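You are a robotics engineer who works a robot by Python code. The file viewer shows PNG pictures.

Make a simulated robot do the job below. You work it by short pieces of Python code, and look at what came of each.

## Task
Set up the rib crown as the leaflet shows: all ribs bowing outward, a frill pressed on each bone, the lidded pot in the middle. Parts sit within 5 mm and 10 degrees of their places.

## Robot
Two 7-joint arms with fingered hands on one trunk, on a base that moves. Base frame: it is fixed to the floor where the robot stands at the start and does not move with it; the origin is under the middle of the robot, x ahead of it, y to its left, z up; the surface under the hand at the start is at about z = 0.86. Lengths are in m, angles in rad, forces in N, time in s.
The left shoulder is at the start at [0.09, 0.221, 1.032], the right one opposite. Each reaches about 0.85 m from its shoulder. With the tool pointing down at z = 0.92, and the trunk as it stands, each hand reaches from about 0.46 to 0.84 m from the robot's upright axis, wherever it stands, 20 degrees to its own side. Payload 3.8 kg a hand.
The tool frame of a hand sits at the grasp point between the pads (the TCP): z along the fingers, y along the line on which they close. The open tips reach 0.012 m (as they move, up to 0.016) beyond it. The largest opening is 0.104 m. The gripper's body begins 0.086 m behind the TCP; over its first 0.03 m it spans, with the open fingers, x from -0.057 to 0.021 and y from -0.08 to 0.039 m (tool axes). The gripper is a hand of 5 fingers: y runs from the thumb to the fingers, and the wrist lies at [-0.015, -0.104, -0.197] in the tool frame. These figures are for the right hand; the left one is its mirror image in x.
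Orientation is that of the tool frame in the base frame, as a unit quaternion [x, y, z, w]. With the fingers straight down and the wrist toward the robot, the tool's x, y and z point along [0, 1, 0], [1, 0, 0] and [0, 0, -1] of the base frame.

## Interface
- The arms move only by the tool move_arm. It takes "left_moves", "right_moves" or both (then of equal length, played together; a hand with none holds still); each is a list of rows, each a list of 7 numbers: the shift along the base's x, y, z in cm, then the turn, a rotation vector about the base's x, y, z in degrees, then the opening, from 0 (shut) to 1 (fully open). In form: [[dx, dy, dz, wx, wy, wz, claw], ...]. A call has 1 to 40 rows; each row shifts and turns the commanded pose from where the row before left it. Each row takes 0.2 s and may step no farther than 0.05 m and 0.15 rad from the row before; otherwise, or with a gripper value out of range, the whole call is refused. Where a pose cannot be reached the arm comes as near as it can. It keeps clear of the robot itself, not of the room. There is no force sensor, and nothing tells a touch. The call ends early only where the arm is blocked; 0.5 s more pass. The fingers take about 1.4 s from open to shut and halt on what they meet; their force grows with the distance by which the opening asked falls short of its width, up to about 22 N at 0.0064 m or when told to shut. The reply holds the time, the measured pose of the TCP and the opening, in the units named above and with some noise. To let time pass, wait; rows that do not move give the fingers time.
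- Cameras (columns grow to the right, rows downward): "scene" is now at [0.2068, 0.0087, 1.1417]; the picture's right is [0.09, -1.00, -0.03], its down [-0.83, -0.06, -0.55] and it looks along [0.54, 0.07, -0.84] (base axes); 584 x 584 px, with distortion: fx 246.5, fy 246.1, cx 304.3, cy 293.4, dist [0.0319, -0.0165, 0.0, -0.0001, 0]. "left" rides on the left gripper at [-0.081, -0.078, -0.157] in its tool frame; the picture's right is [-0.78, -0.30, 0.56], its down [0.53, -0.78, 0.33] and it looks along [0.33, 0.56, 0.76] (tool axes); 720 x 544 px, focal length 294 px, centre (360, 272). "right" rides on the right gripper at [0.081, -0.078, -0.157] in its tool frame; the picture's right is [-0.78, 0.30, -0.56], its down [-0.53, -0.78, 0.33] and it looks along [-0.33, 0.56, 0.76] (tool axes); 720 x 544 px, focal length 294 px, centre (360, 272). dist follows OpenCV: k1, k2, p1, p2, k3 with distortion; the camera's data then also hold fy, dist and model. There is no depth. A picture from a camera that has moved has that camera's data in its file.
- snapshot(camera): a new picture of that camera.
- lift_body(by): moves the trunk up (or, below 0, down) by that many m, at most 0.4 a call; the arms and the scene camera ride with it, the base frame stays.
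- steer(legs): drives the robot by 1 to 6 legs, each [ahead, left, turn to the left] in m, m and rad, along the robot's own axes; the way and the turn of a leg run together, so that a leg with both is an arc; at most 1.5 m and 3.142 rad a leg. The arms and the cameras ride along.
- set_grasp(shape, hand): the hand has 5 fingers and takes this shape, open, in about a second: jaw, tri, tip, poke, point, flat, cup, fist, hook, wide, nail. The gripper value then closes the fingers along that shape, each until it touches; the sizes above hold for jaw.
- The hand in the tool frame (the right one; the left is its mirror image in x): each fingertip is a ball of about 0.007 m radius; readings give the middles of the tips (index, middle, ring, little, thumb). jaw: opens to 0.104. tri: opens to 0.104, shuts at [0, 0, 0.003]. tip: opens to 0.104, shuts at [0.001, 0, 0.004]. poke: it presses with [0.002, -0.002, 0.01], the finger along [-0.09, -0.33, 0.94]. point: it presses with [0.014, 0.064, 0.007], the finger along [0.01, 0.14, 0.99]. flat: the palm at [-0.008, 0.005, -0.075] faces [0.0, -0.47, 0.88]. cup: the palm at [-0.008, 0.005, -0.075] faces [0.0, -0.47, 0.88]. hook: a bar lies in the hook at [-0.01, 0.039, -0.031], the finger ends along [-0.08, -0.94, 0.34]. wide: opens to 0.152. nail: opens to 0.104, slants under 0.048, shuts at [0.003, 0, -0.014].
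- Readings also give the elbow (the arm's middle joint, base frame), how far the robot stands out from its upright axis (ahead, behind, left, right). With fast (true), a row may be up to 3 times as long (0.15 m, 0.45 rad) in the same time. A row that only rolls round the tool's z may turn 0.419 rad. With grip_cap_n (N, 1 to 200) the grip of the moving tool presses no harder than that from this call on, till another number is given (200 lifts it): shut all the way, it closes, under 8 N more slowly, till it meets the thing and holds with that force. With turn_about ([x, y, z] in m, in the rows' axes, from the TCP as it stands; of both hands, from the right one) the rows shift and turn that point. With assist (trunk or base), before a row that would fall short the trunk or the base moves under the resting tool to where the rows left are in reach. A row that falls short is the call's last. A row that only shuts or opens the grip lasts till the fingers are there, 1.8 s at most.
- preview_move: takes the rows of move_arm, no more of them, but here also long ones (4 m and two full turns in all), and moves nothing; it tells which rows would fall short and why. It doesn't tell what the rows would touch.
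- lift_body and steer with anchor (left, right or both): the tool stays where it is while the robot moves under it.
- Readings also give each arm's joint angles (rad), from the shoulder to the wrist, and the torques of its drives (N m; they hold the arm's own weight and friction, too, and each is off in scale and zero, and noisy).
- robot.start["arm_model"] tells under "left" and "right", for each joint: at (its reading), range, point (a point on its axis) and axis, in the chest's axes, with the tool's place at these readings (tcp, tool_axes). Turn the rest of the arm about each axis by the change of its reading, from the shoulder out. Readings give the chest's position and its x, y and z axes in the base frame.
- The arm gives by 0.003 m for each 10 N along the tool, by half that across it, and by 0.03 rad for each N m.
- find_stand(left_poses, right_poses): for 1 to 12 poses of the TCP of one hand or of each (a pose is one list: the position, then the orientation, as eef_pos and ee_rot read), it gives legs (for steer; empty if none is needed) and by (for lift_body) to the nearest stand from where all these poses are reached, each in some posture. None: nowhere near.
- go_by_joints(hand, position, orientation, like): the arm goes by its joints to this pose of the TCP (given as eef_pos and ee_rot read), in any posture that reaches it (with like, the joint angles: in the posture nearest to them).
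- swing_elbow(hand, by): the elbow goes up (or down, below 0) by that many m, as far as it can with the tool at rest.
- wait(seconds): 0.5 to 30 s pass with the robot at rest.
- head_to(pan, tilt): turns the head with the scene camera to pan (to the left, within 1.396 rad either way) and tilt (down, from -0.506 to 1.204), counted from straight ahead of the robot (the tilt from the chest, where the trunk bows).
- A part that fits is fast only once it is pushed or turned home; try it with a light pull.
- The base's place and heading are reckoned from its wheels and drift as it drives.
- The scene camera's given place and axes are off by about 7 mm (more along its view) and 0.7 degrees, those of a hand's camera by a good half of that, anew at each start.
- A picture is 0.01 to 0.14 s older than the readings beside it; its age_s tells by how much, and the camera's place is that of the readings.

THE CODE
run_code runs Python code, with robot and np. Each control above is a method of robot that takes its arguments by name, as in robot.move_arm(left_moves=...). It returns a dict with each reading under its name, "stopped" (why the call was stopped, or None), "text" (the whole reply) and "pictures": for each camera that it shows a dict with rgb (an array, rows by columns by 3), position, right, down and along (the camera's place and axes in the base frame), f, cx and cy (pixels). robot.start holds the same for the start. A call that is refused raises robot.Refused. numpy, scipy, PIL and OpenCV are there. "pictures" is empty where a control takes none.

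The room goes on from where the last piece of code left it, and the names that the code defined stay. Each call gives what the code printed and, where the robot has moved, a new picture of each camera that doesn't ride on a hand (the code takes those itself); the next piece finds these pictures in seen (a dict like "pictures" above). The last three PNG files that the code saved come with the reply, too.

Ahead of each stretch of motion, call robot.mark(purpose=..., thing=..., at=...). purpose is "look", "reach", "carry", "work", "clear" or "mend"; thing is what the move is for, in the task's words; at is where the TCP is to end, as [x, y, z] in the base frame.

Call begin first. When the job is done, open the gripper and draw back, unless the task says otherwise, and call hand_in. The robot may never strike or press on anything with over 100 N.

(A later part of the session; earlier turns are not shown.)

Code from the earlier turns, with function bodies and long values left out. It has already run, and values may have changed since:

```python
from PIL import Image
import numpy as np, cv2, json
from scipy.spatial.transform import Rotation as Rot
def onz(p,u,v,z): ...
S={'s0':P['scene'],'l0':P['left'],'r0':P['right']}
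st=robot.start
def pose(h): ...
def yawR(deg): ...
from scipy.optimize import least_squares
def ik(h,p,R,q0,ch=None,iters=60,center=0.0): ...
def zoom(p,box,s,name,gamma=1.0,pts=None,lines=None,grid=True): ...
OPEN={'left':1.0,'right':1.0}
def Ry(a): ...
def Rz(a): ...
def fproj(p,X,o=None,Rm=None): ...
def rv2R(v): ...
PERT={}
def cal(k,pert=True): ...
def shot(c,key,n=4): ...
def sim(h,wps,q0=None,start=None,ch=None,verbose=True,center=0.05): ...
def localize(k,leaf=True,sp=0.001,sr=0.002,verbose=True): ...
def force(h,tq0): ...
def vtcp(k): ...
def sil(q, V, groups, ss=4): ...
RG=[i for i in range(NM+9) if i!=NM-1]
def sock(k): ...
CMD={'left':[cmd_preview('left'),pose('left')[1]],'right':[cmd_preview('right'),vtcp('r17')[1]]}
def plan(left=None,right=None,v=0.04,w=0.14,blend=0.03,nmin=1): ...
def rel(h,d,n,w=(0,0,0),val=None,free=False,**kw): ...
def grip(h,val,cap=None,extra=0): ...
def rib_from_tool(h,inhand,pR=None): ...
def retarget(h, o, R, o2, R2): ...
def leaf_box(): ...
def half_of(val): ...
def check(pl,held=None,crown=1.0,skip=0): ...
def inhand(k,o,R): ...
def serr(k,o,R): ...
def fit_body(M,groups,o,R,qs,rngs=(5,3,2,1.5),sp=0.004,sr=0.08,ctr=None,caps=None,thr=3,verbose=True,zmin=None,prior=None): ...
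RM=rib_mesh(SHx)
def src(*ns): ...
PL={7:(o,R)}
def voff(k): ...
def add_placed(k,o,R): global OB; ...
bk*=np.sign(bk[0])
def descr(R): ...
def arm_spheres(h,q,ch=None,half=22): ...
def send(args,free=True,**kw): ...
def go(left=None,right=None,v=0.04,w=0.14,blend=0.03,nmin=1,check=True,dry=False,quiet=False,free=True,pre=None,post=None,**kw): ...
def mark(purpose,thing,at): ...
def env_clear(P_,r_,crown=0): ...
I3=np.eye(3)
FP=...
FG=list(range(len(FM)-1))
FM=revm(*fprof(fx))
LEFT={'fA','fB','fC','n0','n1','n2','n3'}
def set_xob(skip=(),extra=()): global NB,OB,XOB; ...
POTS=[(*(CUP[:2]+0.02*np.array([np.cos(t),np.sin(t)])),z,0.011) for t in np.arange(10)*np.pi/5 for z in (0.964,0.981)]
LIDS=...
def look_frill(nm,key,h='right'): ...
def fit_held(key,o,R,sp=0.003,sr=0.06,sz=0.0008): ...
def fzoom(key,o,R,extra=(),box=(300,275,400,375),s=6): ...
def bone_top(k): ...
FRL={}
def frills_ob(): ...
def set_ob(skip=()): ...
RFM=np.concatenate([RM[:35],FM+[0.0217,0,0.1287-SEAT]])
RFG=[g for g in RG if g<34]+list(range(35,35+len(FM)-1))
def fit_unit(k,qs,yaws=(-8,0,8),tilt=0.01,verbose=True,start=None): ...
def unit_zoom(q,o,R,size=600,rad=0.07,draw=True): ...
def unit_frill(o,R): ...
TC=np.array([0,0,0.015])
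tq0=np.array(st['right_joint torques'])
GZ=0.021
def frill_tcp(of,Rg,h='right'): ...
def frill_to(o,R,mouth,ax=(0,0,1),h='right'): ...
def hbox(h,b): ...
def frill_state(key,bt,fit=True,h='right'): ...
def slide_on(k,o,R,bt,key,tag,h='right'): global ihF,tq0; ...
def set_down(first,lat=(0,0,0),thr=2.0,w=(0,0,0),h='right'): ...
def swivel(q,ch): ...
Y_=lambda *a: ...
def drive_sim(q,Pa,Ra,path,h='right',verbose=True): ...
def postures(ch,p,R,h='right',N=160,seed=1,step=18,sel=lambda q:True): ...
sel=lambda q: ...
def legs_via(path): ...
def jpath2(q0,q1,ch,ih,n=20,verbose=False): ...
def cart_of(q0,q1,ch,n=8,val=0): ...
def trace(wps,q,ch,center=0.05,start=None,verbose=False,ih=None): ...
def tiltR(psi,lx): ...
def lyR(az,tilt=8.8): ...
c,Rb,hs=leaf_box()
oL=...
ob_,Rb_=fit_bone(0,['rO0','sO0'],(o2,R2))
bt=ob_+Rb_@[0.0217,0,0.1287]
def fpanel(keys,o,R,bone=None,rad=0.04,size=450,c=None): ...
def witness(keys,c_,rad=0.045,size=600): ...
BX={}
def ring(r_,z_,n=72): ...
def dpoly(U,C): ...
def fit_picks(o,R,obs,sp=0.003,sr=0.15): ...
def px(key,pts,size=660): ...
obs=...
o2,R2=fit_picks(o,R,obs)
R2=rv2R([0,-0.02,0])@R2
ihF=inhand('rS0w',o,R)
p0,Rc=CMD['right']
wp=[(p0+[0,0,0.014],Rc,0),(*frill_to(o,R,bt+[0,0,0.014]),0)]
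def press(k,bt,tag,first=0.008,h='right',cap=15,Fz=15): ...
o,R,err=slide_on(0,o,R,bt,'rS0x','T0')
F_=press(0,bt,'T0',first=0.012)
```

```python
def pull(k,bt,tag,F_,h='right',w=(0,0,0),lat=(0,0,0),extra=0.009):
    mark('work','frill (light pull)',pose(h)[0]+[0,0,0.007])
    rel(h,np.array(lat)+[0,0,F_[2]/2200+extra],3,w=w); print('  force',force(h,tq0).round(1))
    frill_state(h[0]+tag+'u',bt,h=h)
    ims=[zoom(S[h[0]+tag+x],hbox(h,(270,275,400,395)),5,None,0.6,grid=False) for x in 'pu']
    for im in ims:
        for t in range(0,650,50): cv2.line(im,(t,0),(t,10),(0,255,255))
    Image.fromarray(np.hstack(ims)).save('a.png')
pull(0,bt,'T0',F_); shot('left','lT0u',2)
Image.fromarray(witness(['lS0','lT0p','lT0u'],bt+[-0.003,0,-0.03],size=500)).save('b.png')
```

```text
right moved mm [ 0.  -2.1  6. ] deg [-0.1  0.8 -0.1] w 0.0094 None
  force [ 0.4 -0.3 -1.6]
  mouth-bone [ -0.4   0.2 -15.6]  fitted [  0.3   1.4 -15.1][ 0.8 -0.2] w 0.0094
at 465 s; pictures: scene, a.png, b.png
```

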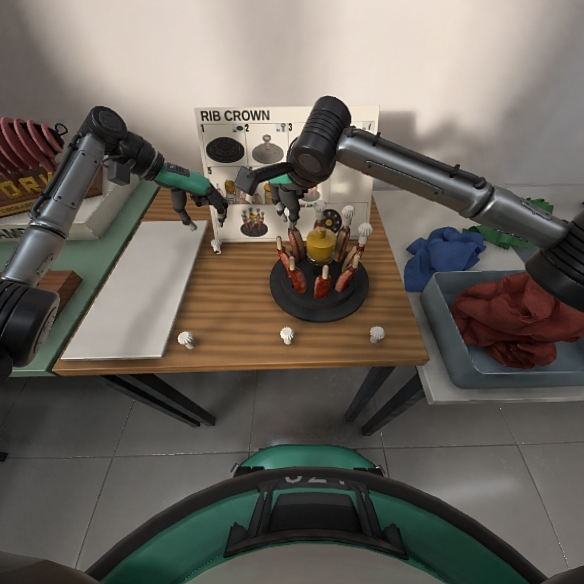

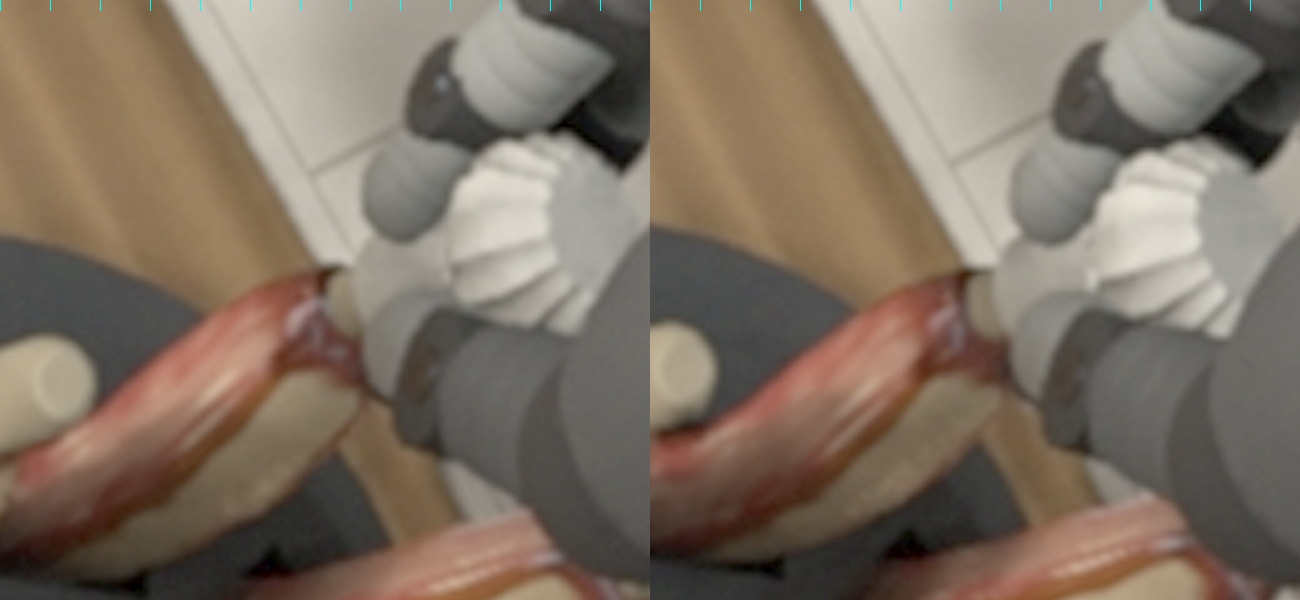

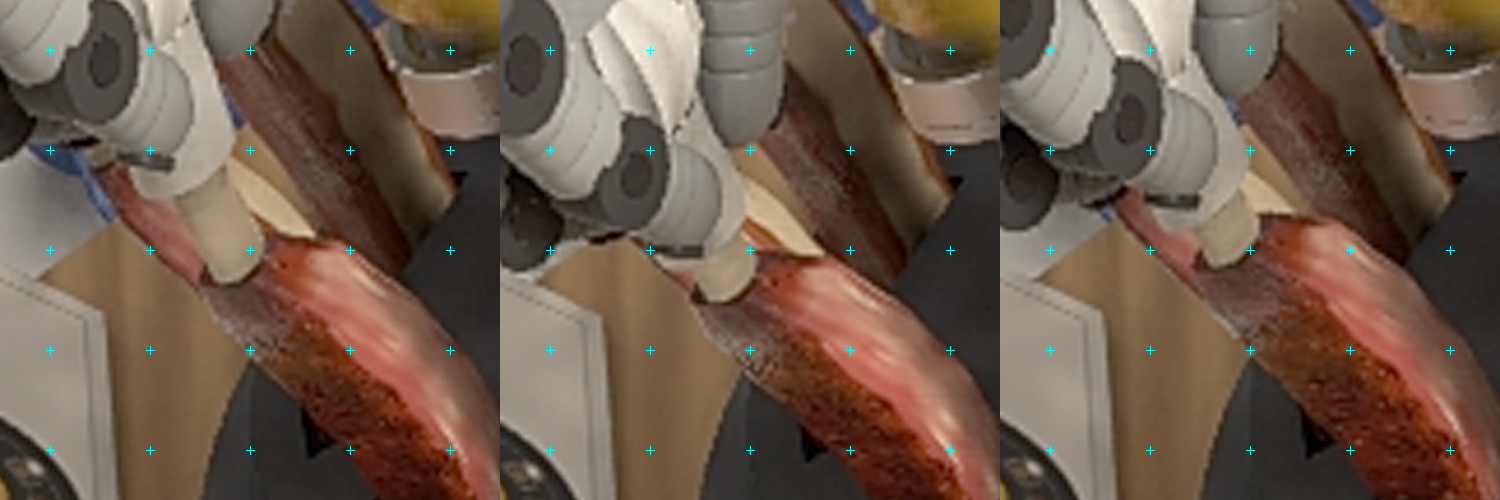

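```python
mark('work','frill (set the rib back down)',pose('right')[0]+[0,0,-0.004])
set_down(0.003,lat=(-0.0003,-0.0005,0))
mark('clear','frill on bone 0',pose('right')[0]+[0,0,0.05])
grip('right',0.4,cap=10)
for c_,k_ in (('left','lT0o'),('right','rT0o'),('scene','sT0o')): shot(c_,k_,3); localize(k_,verbose=False)
qs=[cal(x) for x in ('rT0o','lT0o','sT0o')]
o0,R0u=fit_unit(0,qs,tilt=0.03); Image.fromarray(np.hstack([unit_zoom(q,o0,R0u,size=480) for q in qs])).save('a.png')
ims=[]
for key in ('rS5p','rS5u','rS5o'):
    q=cal(key); o_r,R_r=PL[5]; ims.append(zoom(q,(275,300,355,375),6,None,0.6,grid=False,lines=sil(q,RM@R_r.T+o_r,RG)[3]+[(fproj(q,ring(0.005,0.1287-0.0265)@R_r.T+o_r+R_r@[0.0217,0,0]),(255,0,255))]))
Image.fromarray(np.hstack(ims)).save('b.png')
```

```text
right moved mm [-2.4 -0.4 -3.4] deg [-0.1 -0.2  0. ] w 0.0093 None
  force [0.1 0.4 0.8]
right moved mm [ 1.2  0.4 -1.2] deg [ 0.1 -0.1  0. ] w 0.0093 None
  force [ 0.  -0.5  2.2]
right grip 0.4 w 0.0425 tips [[0.0086, 0.0284, 0.0043], [-0.0078, 0.028, 0.0038], [0.0004, -0.0287, 0.0031]] None
0  in socket frame mm (r,t,u) [  0.4  -0.1 -23.9] rot deg [-0.6 -1.   7.3]
at 469 s; pictures: scene, a.png, b.png
```

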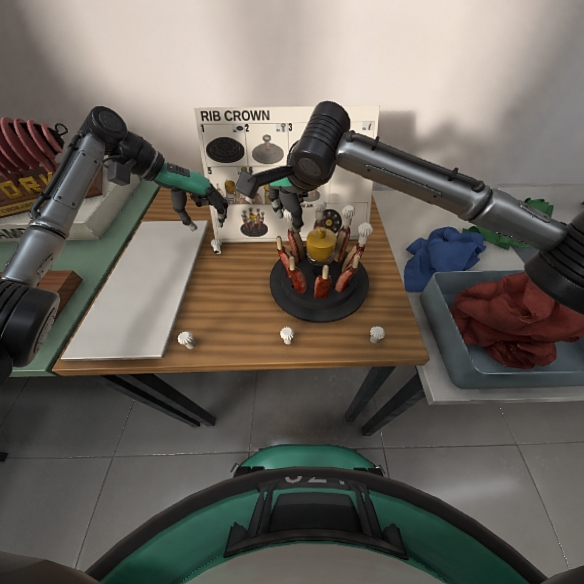

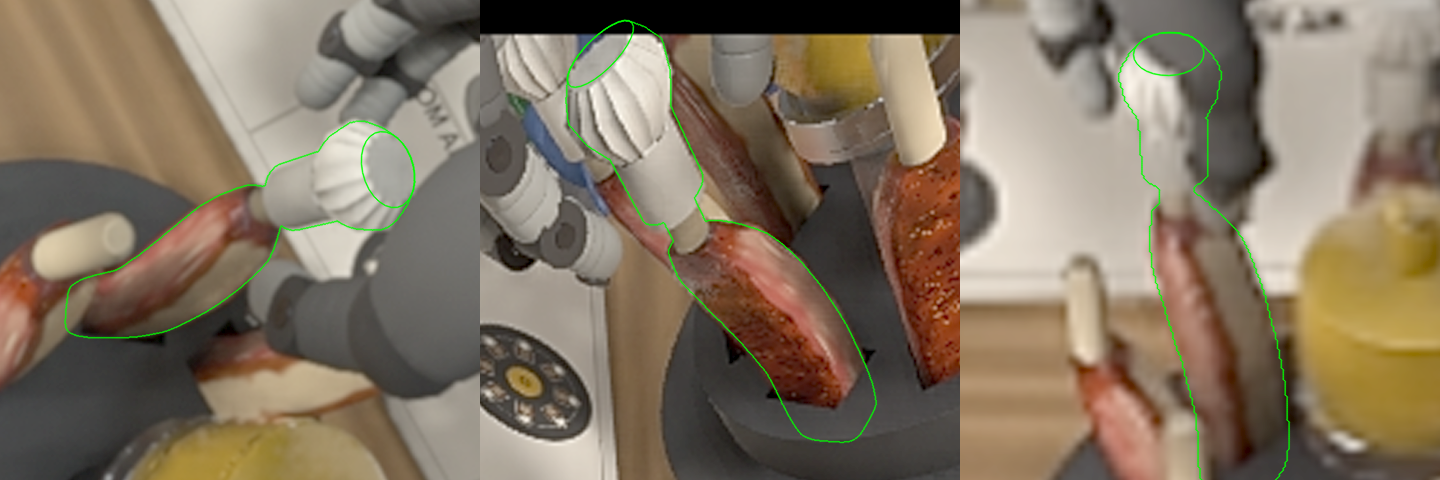

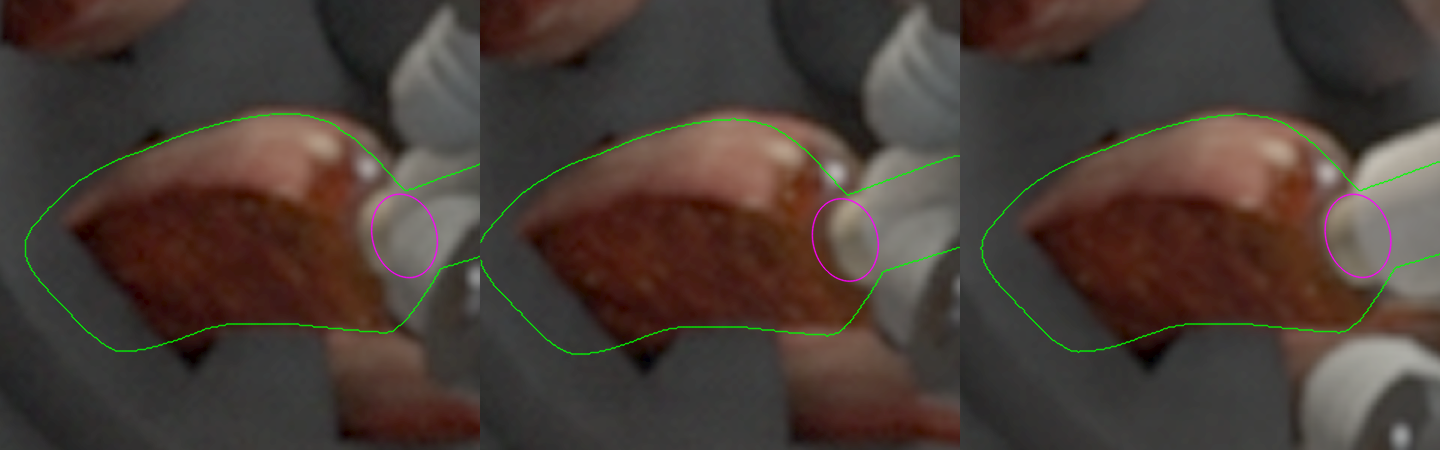

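```python
fit_unit(0,qs,yaws=(-4,0,4,8,12),tilt=0.03,verbose=2)
for q in qs: fit_unit(0,[q],yaws=(0,8),tilt=0.01,start=(o0,R0u@Rz(-7).as_matrix()))
so,Rs_=sock(0); ims=[]
for yaw in (0,-7):
    Rr_=R0u@Rz(yaw).as_matrix(); oo=o0+R0u@[0.0217,0,0]-Rr_@[0.0217,0,0]
    row=[]
    for q in qs[:2]:
        V=RFM@Rr_.T+oo; c_=o0+[0,0,0.06]; uv=fproj(q,c_); hw=int(0.05*q['f']/((c_-q['position'])@q['along'])); x0,y0=int(uv[0]-hw),int(uv[1]-hw)
        row.append(cv2.resize(zoom(q,(x0,y0,x0+2*hw,y0+2*hw),600/(2*hw),None,0.6,grid=False,lines=sil(q,V,RFG)[3]),(600,600)))
    ims.append(np.hstack(row))
Image.fromarray(np.vstack(ims)).save('a.png')
```

```text
-4 0.3 [ -0.5   2.3 -23.9] [1.9 0.3 4.6]
     0 0.42 [  0.3   0.4 -23.9] [-0.4 -1.   6.3]
     4 0.43 [  0.4   0.2 -23.9] [-0.6 -1.1  6.4]
     8 0.43 [  0.4  -0.1 -23.9] [-0.6 -1.   7.3]
     12 0.43 [  0.3  -0.1 -23.9] [-0.7 -1.   7.2]
0  in socket frame mm (r,t,u) [  0.4   0.2 -23.9] rot deg [-0.6 -1.1  6.4]
0  in socket frame mm (r,t,u) [  0.3   0.4 -23.9] rot deg [-0.6 -1.1  4. ]
0  in socket frame mm (r,t,u) [  0.6   0.8 -24. ] rot deg [-0.2 -0.5 11.5]
0  in socket frame mm (r,t,u) [  0.3   0.4 -23.9] rot deg [-0.6 -1.   5.3]
at 469 s; pictures: a.png
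```

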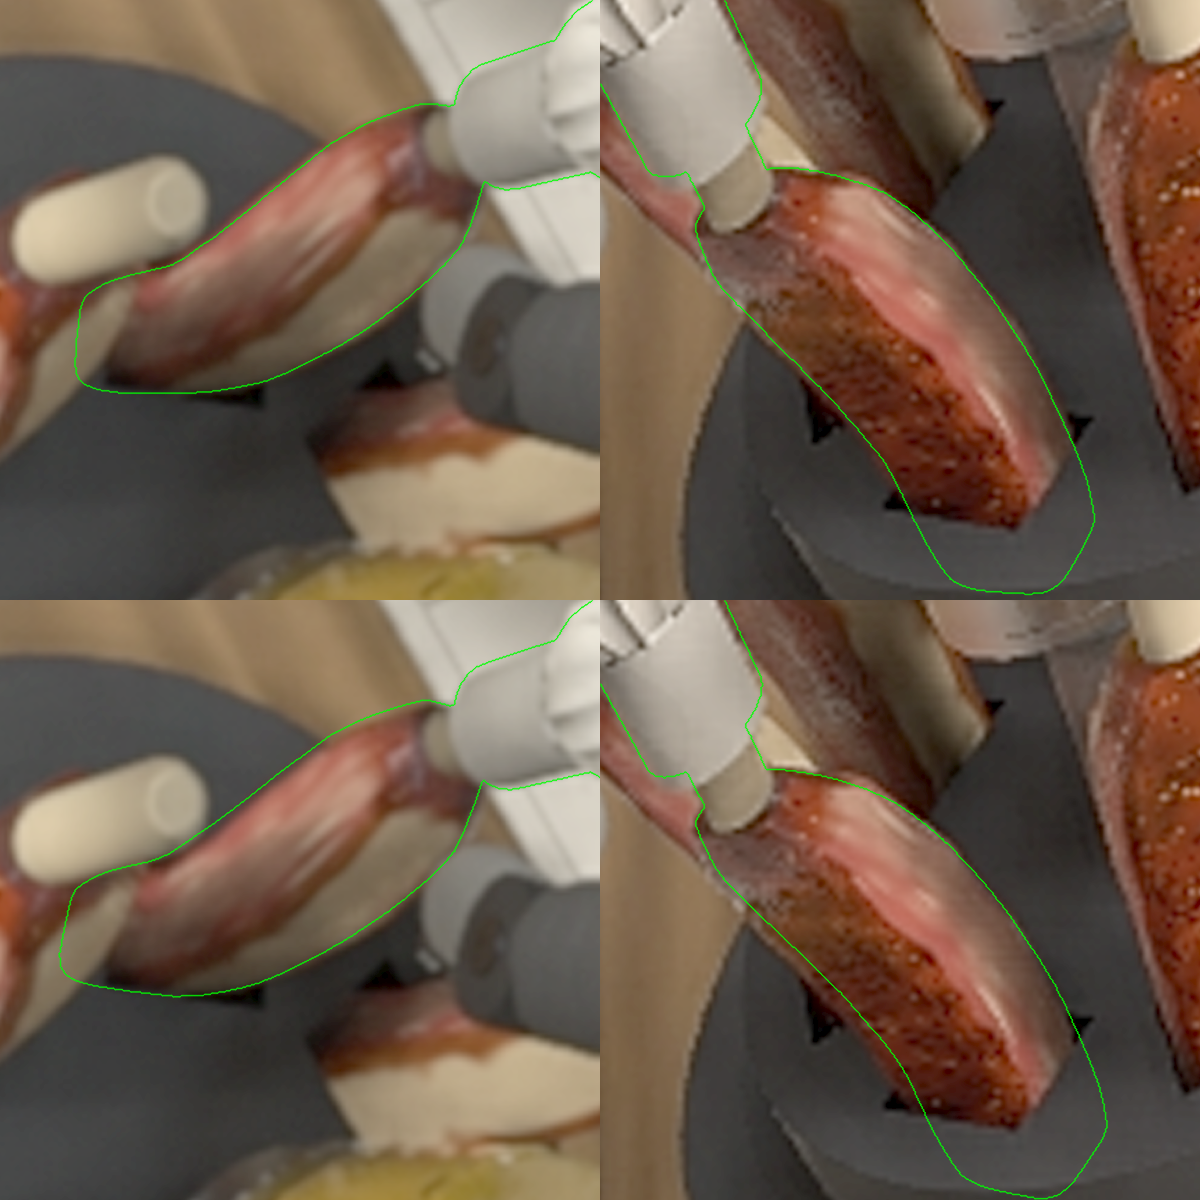

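```python
def square(k,o,R,dyaw=None,h='right',lift=0.002):
    so,Rs_=sock(k); e,a=serr(k,o,R); Rt_=rv2R(-0.008*Rs_[:,1])@Rs_; ot=so+Rs_@[0.0002,0,-0.0239]
    if dyaw is not None: Rt_=Rt_@Rz(a[2]+dyaw).as_matrix()
    p,Rc=retarget(h,o,R,ot+[0,0,lift],Rt_); print('  move',((p-CMD[h][0])*1000).round(1),np.degrees((Rc*CMD[h][1].inv()).as_rotvec()).round(1))
    go(**{h:[(p,Rc,0)]},v=0.004,w=0.04,free=False,check=False,nmin=3)
mark('mend','rib 0 (square it in its socket)',pose('right')[0])
grip('right',0,cap=10)
for c_,k_ in (('left','lT0g'),('right','rT0g'),('scene','sT0g')): shot(c_,k_,3); localize(k_,verbose=False)
qs=[cal(x) for x in ('rT0g','lT0g','sT0g')]
o0,R0u=fit_unit(0,qs,tilt=0.03,start=(o0,R0u),yaws=(-3,0,3))
square(0,o0,R0u,dyaw=-7)
for c_,k_ in (('left','lT0h'),('right','rT0h'),('scene','sT0h')): shot(c_,k_,3); localize(k_,verbose=False)
qs=[cal(x) for x in ('rT0h','lT0h','sT0h')]
o0,R0u=fit_unit(0,qs,tilt=0.03,yaws=(-3,0,3,7),verbose=2); Image.fromarray(np.hstack([unit_zoom(q,o0,R0u,size=480) for q in qs])).save('a.png')
```

```text
right grip 0 w 0.0112 tips [[0.0091, 0.0066, 0.0039], [-0.0082, 0.0118, 0.0031], [0.0, -0.0197, 0.003]] None
0  in socket frame mm (r,t,u) [  0.2   0.  -23.9] rot deg [-1.  -2.6  7.3]
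  move [ 7.  -0.9  1.3] [-0.5  2.3 -7. ]
right n 5 err mm [-1.3 -0.8  0.3] deg [-0.2  0.1 -0.1] w 0.008 q [ 1.4   0.32 -1.27  1.57  0.78 -1.35  0.73]
     -3 0.47 [ -0.2  -0.2 -21.7] [ 0.8 -0.2 -0.2]
     0 0.5 [ -0.1  -0.5 -21.6] [ 0.7 -0.3  0.1]
     3 0.46 [  0.   -0.4 -21.7] [ 0.8 -0.4  0.2]
     7 0.46 [  0.2  -0.9 -22.5] [ 0.  -0.9 -0.5]
0  in socket frame mm (r,t,u) [ -0.1  -0.5 -21.6] rot deg [ 0.7 -0.3  0.1]
at 473 s; pictures: scene, a.png
```

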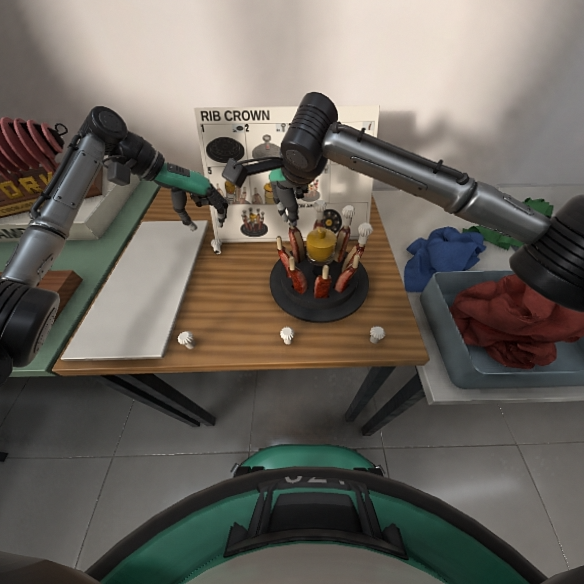

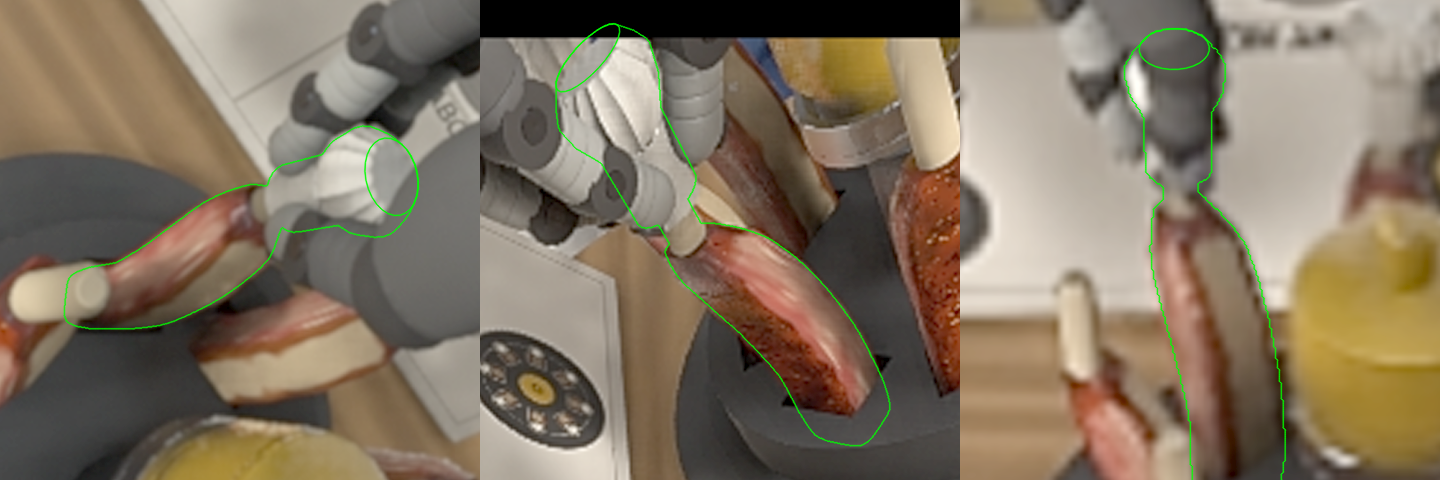

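```python
set_down(0.0022,lat=(-0.0002,0.0004,0))
mark('clear','frill on bone 0',pose('right')[0]+[0,0,0.05])
grip('right',0.4,cap=10)
def look3u(k,tag,cams=('right','left','scene'),n=3,**kw):
    keys=[c_[0]+tag for c_ in cams]
    for c_,k_ in zip(cams,keys): shot(c_,k_,n); localize(k_,verbose=False)
    qs=[cal(x) for x in keys]; o,R=fit_unit(k,qs,**{'tilt':0.03,'yaws':(-5,0,5),**kw}); Image.fromarray(np.hstack([unit_zoom(q,o,R,size=480) for q in qs])).save('a.png'); return o,R
o0,R0u=look3u(0,'T0i'); add_placed(0,o0,R0u); FRL[0]=unit_frill(o0,R0u); set_ob()
q=cal('lT0i'); uv=fproj(q,oL+[0.018,0,0]); x0,y0=int(uv[0]-45),int(uv[1]-45); BX['lT0i']=(x0,y0,90)
Image.fromarray(zoom(q,(x0,y0,x0+90,y0+90),10,None,0.9,grid=False)).save('b.png')
```

```text
right moved mm [ 0.9  0.4 -1.7] deg [ 0.1 -0.1  0. ] w 0.0074 None
  force [-1.7 -1.1  2.3]
right moved mm [-1.   2.4 -1. ] deg [0.1 0.1 0.2] w 0.0074 None
  force [1.4 1.4 0.6]
right moved mm [-1.4 -1.8  0.2] deg [ 0.  -0.2 -0.2] w 0.0079 None
  force [-0.1  0.5  4.4]
right grip 0.4 w 0.0413 tips [[0.0071, 0.0277, 0.0041], [-0.009, 0.0281, 0.0035], [-0.0007, -0.0291, 0.0031]] None
0  in socket frame mm (r,t,u) [ -0.3   1.  -23.9] rot deg [-0.2 -0.7  0.9]
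at 476 s; pictures: scene, a.png, b.png
```

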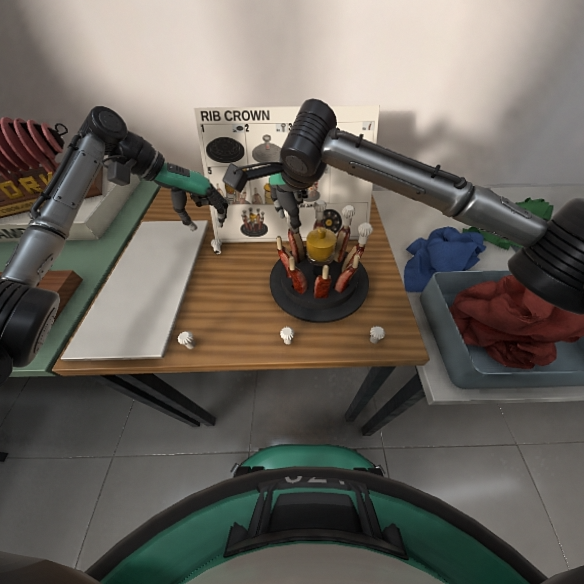

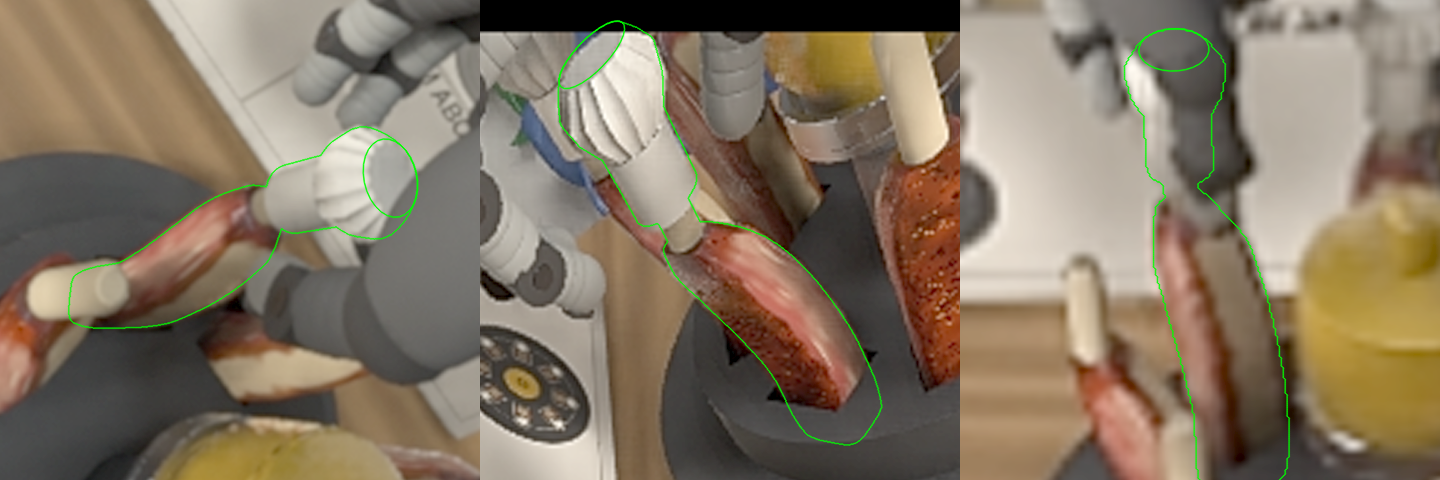

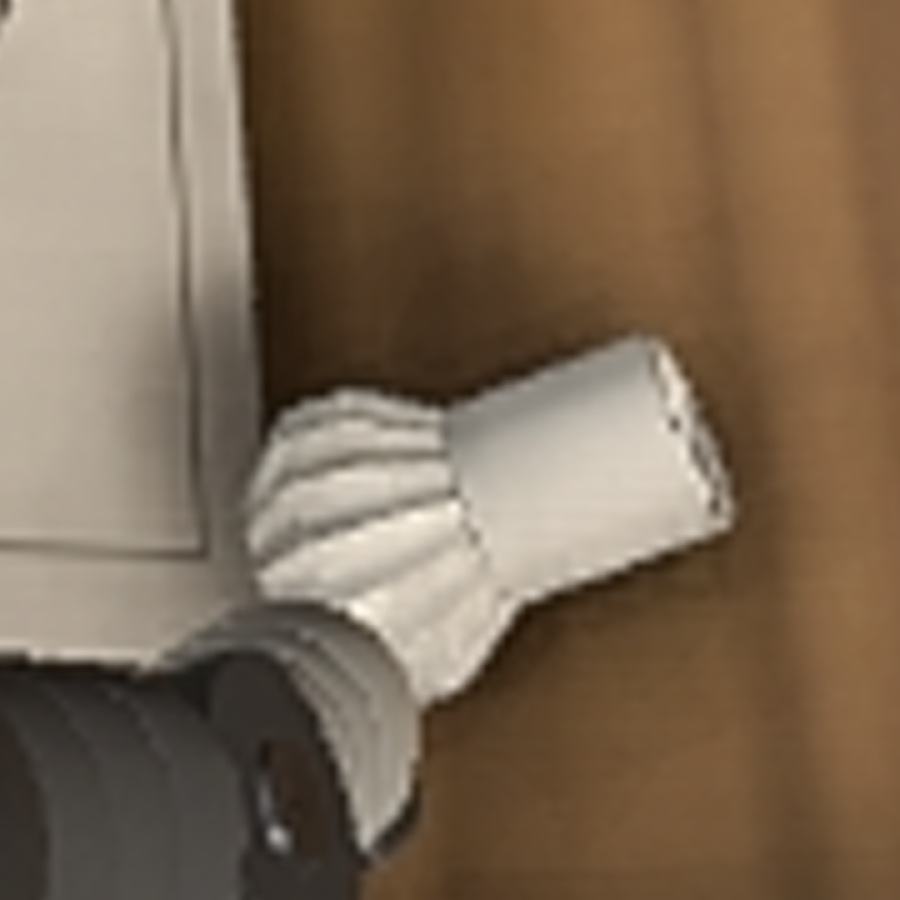

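```python
obs=[('lT0i','side',px('lT0i',[(450,408),(540,372),(630,337),(535,597),(630,563),(720,532)],900)),
('lT0i',(0.0093,0),px('lT0i',[(645,338),(662,345),(700,410),(728,480),(733,520),(665,400),(700,480)],900)),
('lT0i',(0.0095,0.0191),px('lT0i',[(443,425),(452,480),(478,545),(508,592)],900))]
def fit_lying(o,az,obs,qs=()):
    def T(x): return np.array([x[0],x[1],x[2]]),lyR(x[3],x[4])
    def F(x,parts=False):
        oo,RR=T(x); out=[]
        for key,kind,U in obs:
            q=cal(key)
            if kind=='side':
                a=RR[:,2]; v=q['position']-oo; v-=a*(v@a); d=np.linalg.norm(v); v/=d; w=np.cross(a,v); s=0.0093/d
                out.append(np.min([dpoly(U,fproj(q,oo+0.0093*(v*s+sg*w*np.sqrt(1-s*s))+np.outer([-0.005,0.025],a))) for sg in (1,-1)],axis=0))
            else: out.append(dpoly(U,fproj(q,ring(*kind)@RR.T+oo)))
        return out if parts else np.r_[np.concatenate(out)/0.4,(x[2]-0.8692)/0.0007,(x[4]-9)/2]
    f=least_squares(F,np.r_[o,az,9],x_scale=[1e-3]*3+[1,1],loss='soft_l1'); print(f.x.round(4),[round(float(a.mean()),2) for a in F(f.x,True)]); return T(f.x)
oL,RL0=fit_lying(np.array([0.506,0.115,0.8692]),10,obs)
q=cal('lT0i'); corner=onz(q,px('lT0i',[(262,420)],900)[0],0.862) if False else None
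edge=[onz(q,u,0.863) for u in px('lT0i',[(232,10),(252,280),(262,420)],900)]; print(np.round(edge,4),[round(float(e@bk),4) for e in edge],'head top bk',round(float((oL+RL0[:,2]*0.037)@bk),4))
Image.fromarray(fpanel(['lT0i','sT0i','s_u6'],oL,RL0,rad=0.035,size=480,c=oL+RL0[:,2]*0.018)).save('a.png')
c,Rb,hs=leaf_box(); print('leaflet foot bk',(c+Rb@(hs*[-1,1,-1]))@bk,(c+Rb@(hs*[-1,-1,-1]))@bk)
```

```text
[0.5058 0.1179 0.8689 6.3659 9.3297] [0.66, 0.18, 0.18]
Traceback (most recent call last):
  File "code286", line 18, in <module>
    edge=[onz(q,u,0.863) for u in px('lT0i',[(232,10),(252,280),(262,420)],900)]; print(np.round(edge,4),[round(float(e@bk),4) for e in edge],'head top bk',round(float((oL+RL0[:,2]*0.037)@bk),4))
          ~~~^^^^^^^^^^^
TypeError: onz() missing 1 required positional argument: 'z'
at 476 s; pictures: none, as the robot has not moved
```

```python
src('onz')
edge=[onz(q,u[0],u[1],0.863) for u in px('lT0i',[(232,10),(252,280),(262,420)],900)]; print(np.round(edge,4),[round(float(e@bk),4) for e in edge],'head top bk',round(float((oL+RL0[:,2]*0.037)@bk),4))
Image.fromarray(fpanel(['lT0i','sT0i','s_u6'],oL,RL0,rad=0.035,size=480,c=oL+RL0[:,2]*0.018)).save('a.png')
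c,Rb,hs=leaf_box(); print('leaflet foot bk',(c+Rb@(hs*[-1,1,-1]))@bk,(c+Rb@(hs*[-1,-1,-1]))@bk)
for key in ('lY1',):
    qq=cal(key); print([onz(qq,u,v,0.866).round(4) for u,v in ((311,414),(500,408),(719,398))])
```

```text
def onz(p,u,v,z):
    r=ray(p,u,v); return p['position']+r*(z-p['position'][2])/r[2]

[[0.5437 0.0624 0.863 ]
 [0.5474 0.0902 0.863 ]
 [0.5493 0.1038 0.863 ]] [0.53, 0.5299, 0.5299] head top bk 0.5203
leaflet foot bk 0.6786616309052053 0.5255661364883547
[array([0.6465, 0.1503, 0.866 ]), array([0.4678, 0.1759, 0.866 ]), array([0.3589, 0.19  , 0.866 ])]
at 476 s; pictures: a.png
```

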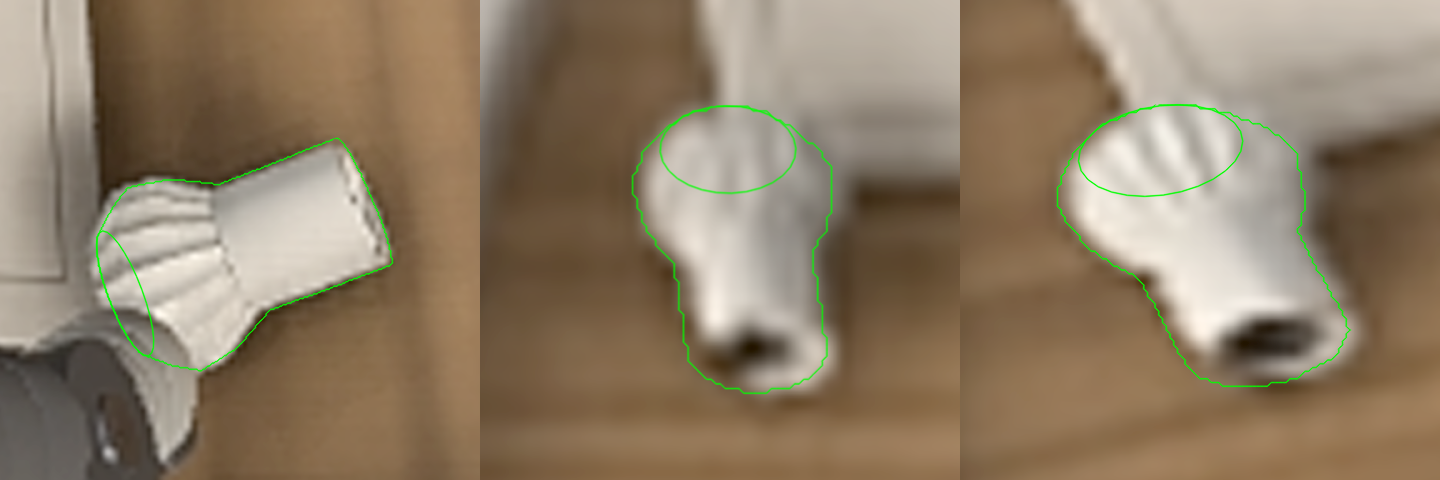

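```python
aL=RL0[:,2]; az=np.degrees(np.arctan2(aL[1],aL[0]))
RgL=yawR(az-90)*Ry(0); t_=5.0
xa=lyR(az,t_)[:,2]; ya=np.array([np.sin(np.radians(az)),-np.cos(np.radians(az)),0]); RgL=Rot.from_matrix(np.array([xa,ya,np.cross(xa,ya)]).T); print(descr(RgL.as_matrix()))
gp=oL+aL*0.015-RgL.apply([0,0,0.0032]); print(gp.round(4),voff('lT0i').round(4))
def set_ob(skip=()): set_xob(skip=('lid',)+tuple(skip),extra=POTS+LIDS+frills_ob())
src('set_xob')
wL=[(gp+[-0.004,0,0.03],RgL,0.42)]
for dz in (0.03,0.015,0):
    qq,e=ik('left',gp+[0,0,dz],RgL,np.array(st['left_joint angles'])); print(qq.round(2),{k:round(v,3) for k,v in env_clear(*arm_spheres('left',qq,None,half_of(0.42))).items() if v<0.05})
p0,Rc=CMD['right']; Rn=yawR(55); of=FP['n2']
wR=[(p0+[0,0,0.06],Rc,0.4),(np.array([0.25,-0.20,1.06]),Rn,0.4),(of+[0,0,0.075],Rn,0.4)]
pl=plan(left=wL,right=wR,v=0.035,blend=0.025); check(pl,crown=0,skip=2); q,_,_,end=sim('right',wR); sim('right',[(of+[0,0,GZ],Rn,0.4)],q0=q,start=end)
_=go(right=wR+[(of+[0,0,GZ],Rn,0.4),(of+[0,0,0.18],Rn,0.4),(bone_top(4)+[0,0,0.04],Rn,0.4),(bone_top(4),Rn,0.4)],dry=True)
```

```text
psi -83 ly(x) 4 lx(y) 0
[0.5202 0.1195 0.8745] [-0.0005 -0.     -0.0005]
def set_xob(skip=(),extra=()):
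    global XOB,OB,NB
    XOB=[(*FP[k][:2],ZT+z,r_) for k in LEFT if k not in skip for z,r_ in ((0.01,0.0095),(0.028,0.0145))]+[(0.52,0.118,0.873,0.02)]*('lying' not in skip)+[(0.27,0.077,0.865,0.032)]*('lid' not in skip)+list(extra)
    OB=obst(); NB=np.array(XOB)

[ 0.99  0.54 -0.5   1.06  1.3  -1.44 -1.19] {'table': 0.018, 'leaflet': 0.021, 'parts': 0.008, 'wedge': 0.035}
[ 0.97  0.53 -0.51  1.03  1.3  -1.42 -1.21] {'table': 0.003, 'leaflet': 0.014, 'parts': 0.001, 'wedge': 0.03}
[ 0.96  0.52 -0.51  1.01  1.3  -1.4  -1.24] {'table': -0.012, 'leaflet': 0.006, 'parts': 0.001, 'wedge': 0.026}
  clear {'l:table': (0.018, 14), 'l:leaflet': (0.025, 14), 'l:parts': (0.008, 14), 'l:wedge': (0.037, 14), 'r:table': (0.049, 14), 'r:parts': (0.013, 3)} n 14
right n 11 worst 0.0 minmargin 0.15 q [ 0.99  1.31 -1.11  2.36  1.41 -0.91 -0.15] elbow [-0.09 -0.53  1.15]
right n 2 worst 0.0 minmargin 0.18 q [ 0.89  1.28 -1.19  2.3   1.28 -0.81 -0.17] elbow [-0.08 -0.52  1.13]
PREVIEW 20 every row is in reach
at 476 s; pictures: scene
```

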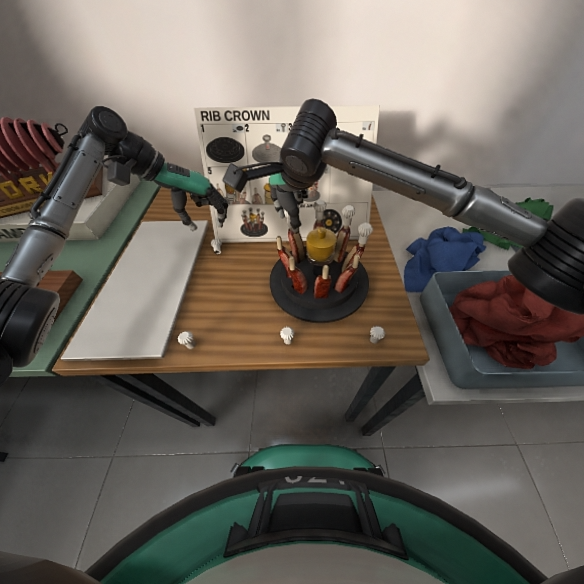

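```python
mark('reach','frill',FP['n2']+[0,0,GZ])
go(left=wL,right=wR,v=0.035,blend=0.025)
o_=look_frill('n2','rN2'); print(o_.round(4))
shot('left','lY2',3); localize('lY2')
oL2,RL2=fit_body(FM,FG,oL,RL0,[cal('lY2')],sp=np.array([0.002,0.002,0.0004]),sr=np.array([0.01,0.01,0.05]),ctr=TC,rngs=(3,2,1.5))
Image.fromarray(fpanel(['lY2'],oL2,RL2,rad=0.05,size=600,c=oL+aL*0.018)).save('b.png')
```

```text
left n 14 err mm [ 0.  -0.3 -0. ] deg [-0.2  0.2  0.1] w 0.0443 q [ 0.97  0.55 -0.49  1.08  1.3  -1.44 -1.18]
right n 14 err mm [-0.9  0.8 -0.6] deg [ 0.2 -0.2  0.1] w 0.0415 q [ 0.91  1.3  -1.03  2.37  1.39 -0.92 -0.15]
  shift mm [-0.1 -0.2  0. ] rot deg [-0. -0. -0.] [(41, 0.23)]
[ 0.2007 -0.2085  0.86  ]
lY2 leaf 20 base 38 med 0.1 [-1.1 -0.1  0.2  1.2 -0.5 -0.9]
  shift mm [ 0.5 -0.2  0.1] rot deg [ 0.  -0.  -0.5] [(39, 0.31)]
at 479 s; pictures: scene, a.png, b.png
```

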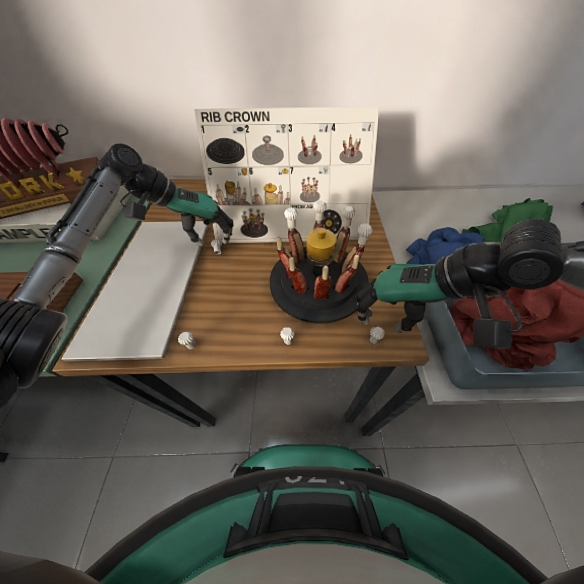

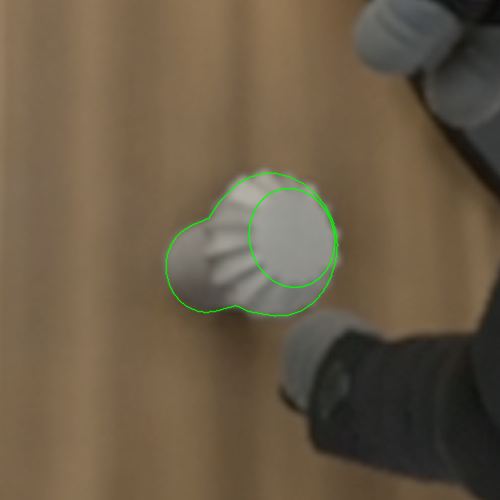

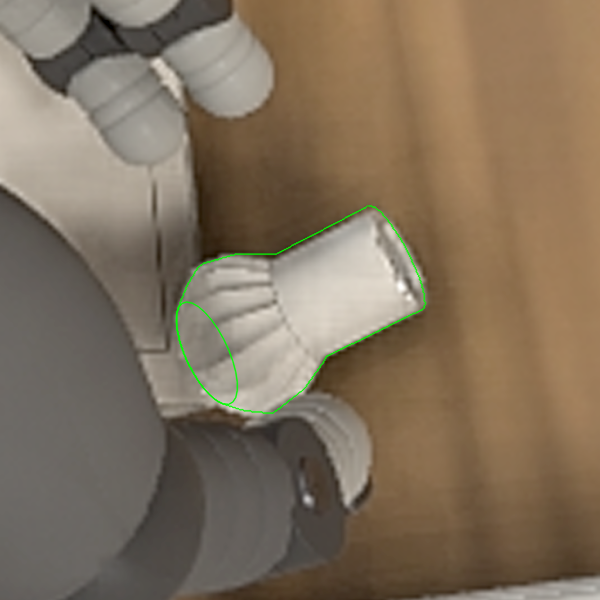

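```python
oL,RL0=oL2,RL2; aL=RL0[:,2]; gp=oL+aL*0.015-RgL.apply([0,0,0.0035])-voff('lY2')
tpR=frill_tcp(o_,Rn)-voff('rN2')
go(left=[(gp+[-0.001,0,0.012],RgL,0.42),(gp,RgL,0.42)],right=[(tpR+[0,0,0.025],Rn,0.4),(tpR,Rn,0.4)],v=0.012,blend=0.005)
shot('left','lY3',3); localize('lY3',verbose=False); oL3,RL3=fit_body(FM,FG,oL,RL0,[cal('lY3')],sp=np.array([0.002,0.002,0.0004]),sr=np.array([0.01,0.01,0.05]),ctr=TC,rngs=(3,2,1.5))
print('grip point in left tool',(inhand('lY3',oL3+RL3[:,2]*0.015,RL3)[0]*1000).round(1),inhand('lY3',oL3,RL3)[1][:,2].round(3))
shot('right','rN2a',2); localize('rN2a',verbose=False); o2,_=fit_body(FM,FG,o_,I3,[cal('rN2a')],sp=np.array([0.004,0.004,0.0003]),sr=0.001,verbose=False); print('tube in right tool',(inhand('rN2a',o2+[0,0,GZ],I3)[0]*1000).round(1))
Image.fromarray(fpanel(['lY3'],oL3,RL3,rad=0.05,size=600,c=oL+aL*0.018)).save('b.png')
```

```text
left n 6 err mm [-1.   0.7 -0.5] deg [-0.2  0.2  0.1] w 0.0443 q [ 0.96  0.51 -0.5   0.99  1.29 -1.4  -1.25]
right n 6 err mm [-1.1  1.8 -0.1] deg [ 0.1 -0.   0.1] w 0.0415 q [ 0.81  1.26 -1.1   2.3   1.26 -0.83 -0.18]
  shift mm [-0.2  0.2 -0. ] rot deg [-0.   0.   0.6] [(33, 0.34)]
grip point in left tool [-1.1 -0.1  2.8] [ 0.997  0.002 -0.078]
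tube in right tool [-1.2  0.1 -0.6]
at 481 s; pictures: scene, b.png
```

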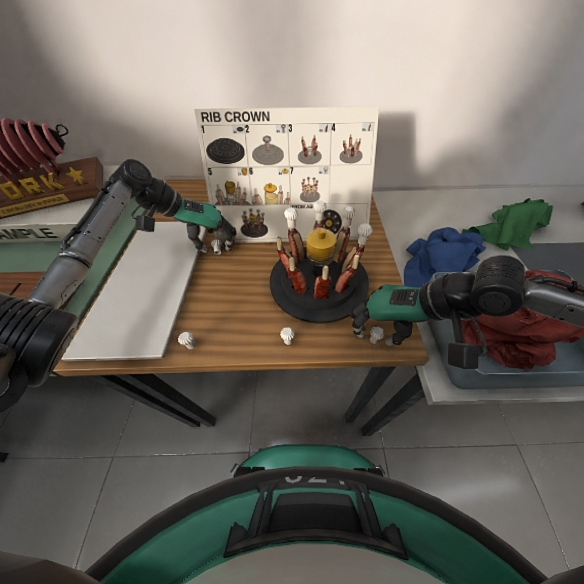

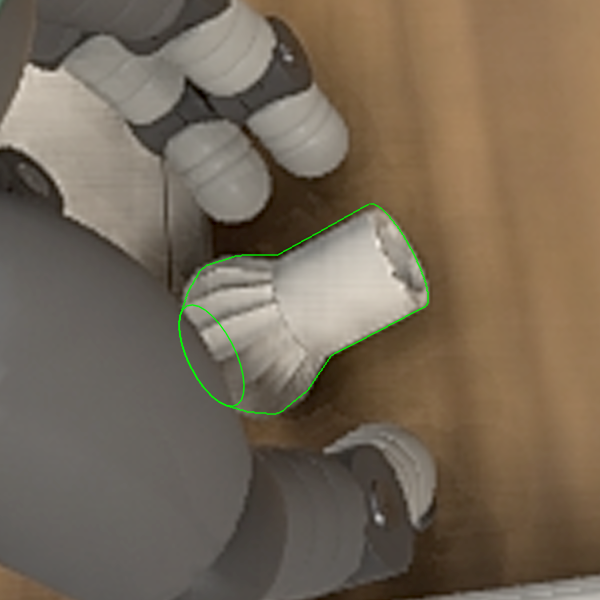

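```python
r=send({'left_moves':[[0,0,0,0,0,0,0.0]],'right_moves':[[0,0,0,0,0,0,0.0]]},free=False,grip_cap_n=9)
for h in ('left','right'): print(h,st[h+'_grip_width'],[st[h+'_fingertips'][i] for i in (0,1,4)],OPEN[h])
shot('left','lY4',3); localize('lY4',verbose=False); oL4,RL4=fit_body(FM,FG,oL3,RL3,[cal('lY4')],sp=np.array([0.002,0.002,0.001]),sr=np.array([0.03,0.06,0.15]),ctr=TC,rngs=(4,3,2,1.5))
ihL=inhand('lY4',oL4,RL4); print('left mouth in tool',(ihL[0]*1000).round(1),ihL[1][:,2].round(3))
shot('right','rN2b',3); PERT['rN2b']=PERT['rN2a']; o3,R3=fit_held('rN2b',o2,I3); ihR=inhand('rN2b',o3,R3); print('right mouth in tool',(ihR[0]*1000).round(1),'axis',ihR[1][:,2].round(3))
Image.fromarray(np.hstack([fpanel(['lY4'],oL4,RL4,rad=0.04,size=600,c=oL+aL*0.018),fzoom('rN2b',o3,R3,s=6)])).save('b.png')
LEFT.discard('n2'); set_ob(('lying',))
```

```text
left 0.0149 [[-0.0085, 0.0147, 0.0038], [0.0093, 0.0146, 0.0043], [0.0002, -0.0152, 0.0034]] 0.0
right 0.0122 [[0.0087, 0.0093, 0.0045], [-0.0083, 0.0114, 0.0041], [0.0006, -0.0164, 0.0027]] 0.0
  shift mm [ 0.6  1.8 -0. ] rot deg [-0.  -0.2  6.3] [(11, 0.14)]
left mouth in tool [-15.1  -0.2   4.2] [ 0.991 -0.107 -0.082]
  shift mm [0.5 0.  0.1] rot deg [-2.6  2.3  0. ] [(23, 0.14)]
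right mouth in tool [-1.5 -1.5 20.2] axis [-0.005  0.065 -0.998]
at 483 s; pictures: scene, b.png
```

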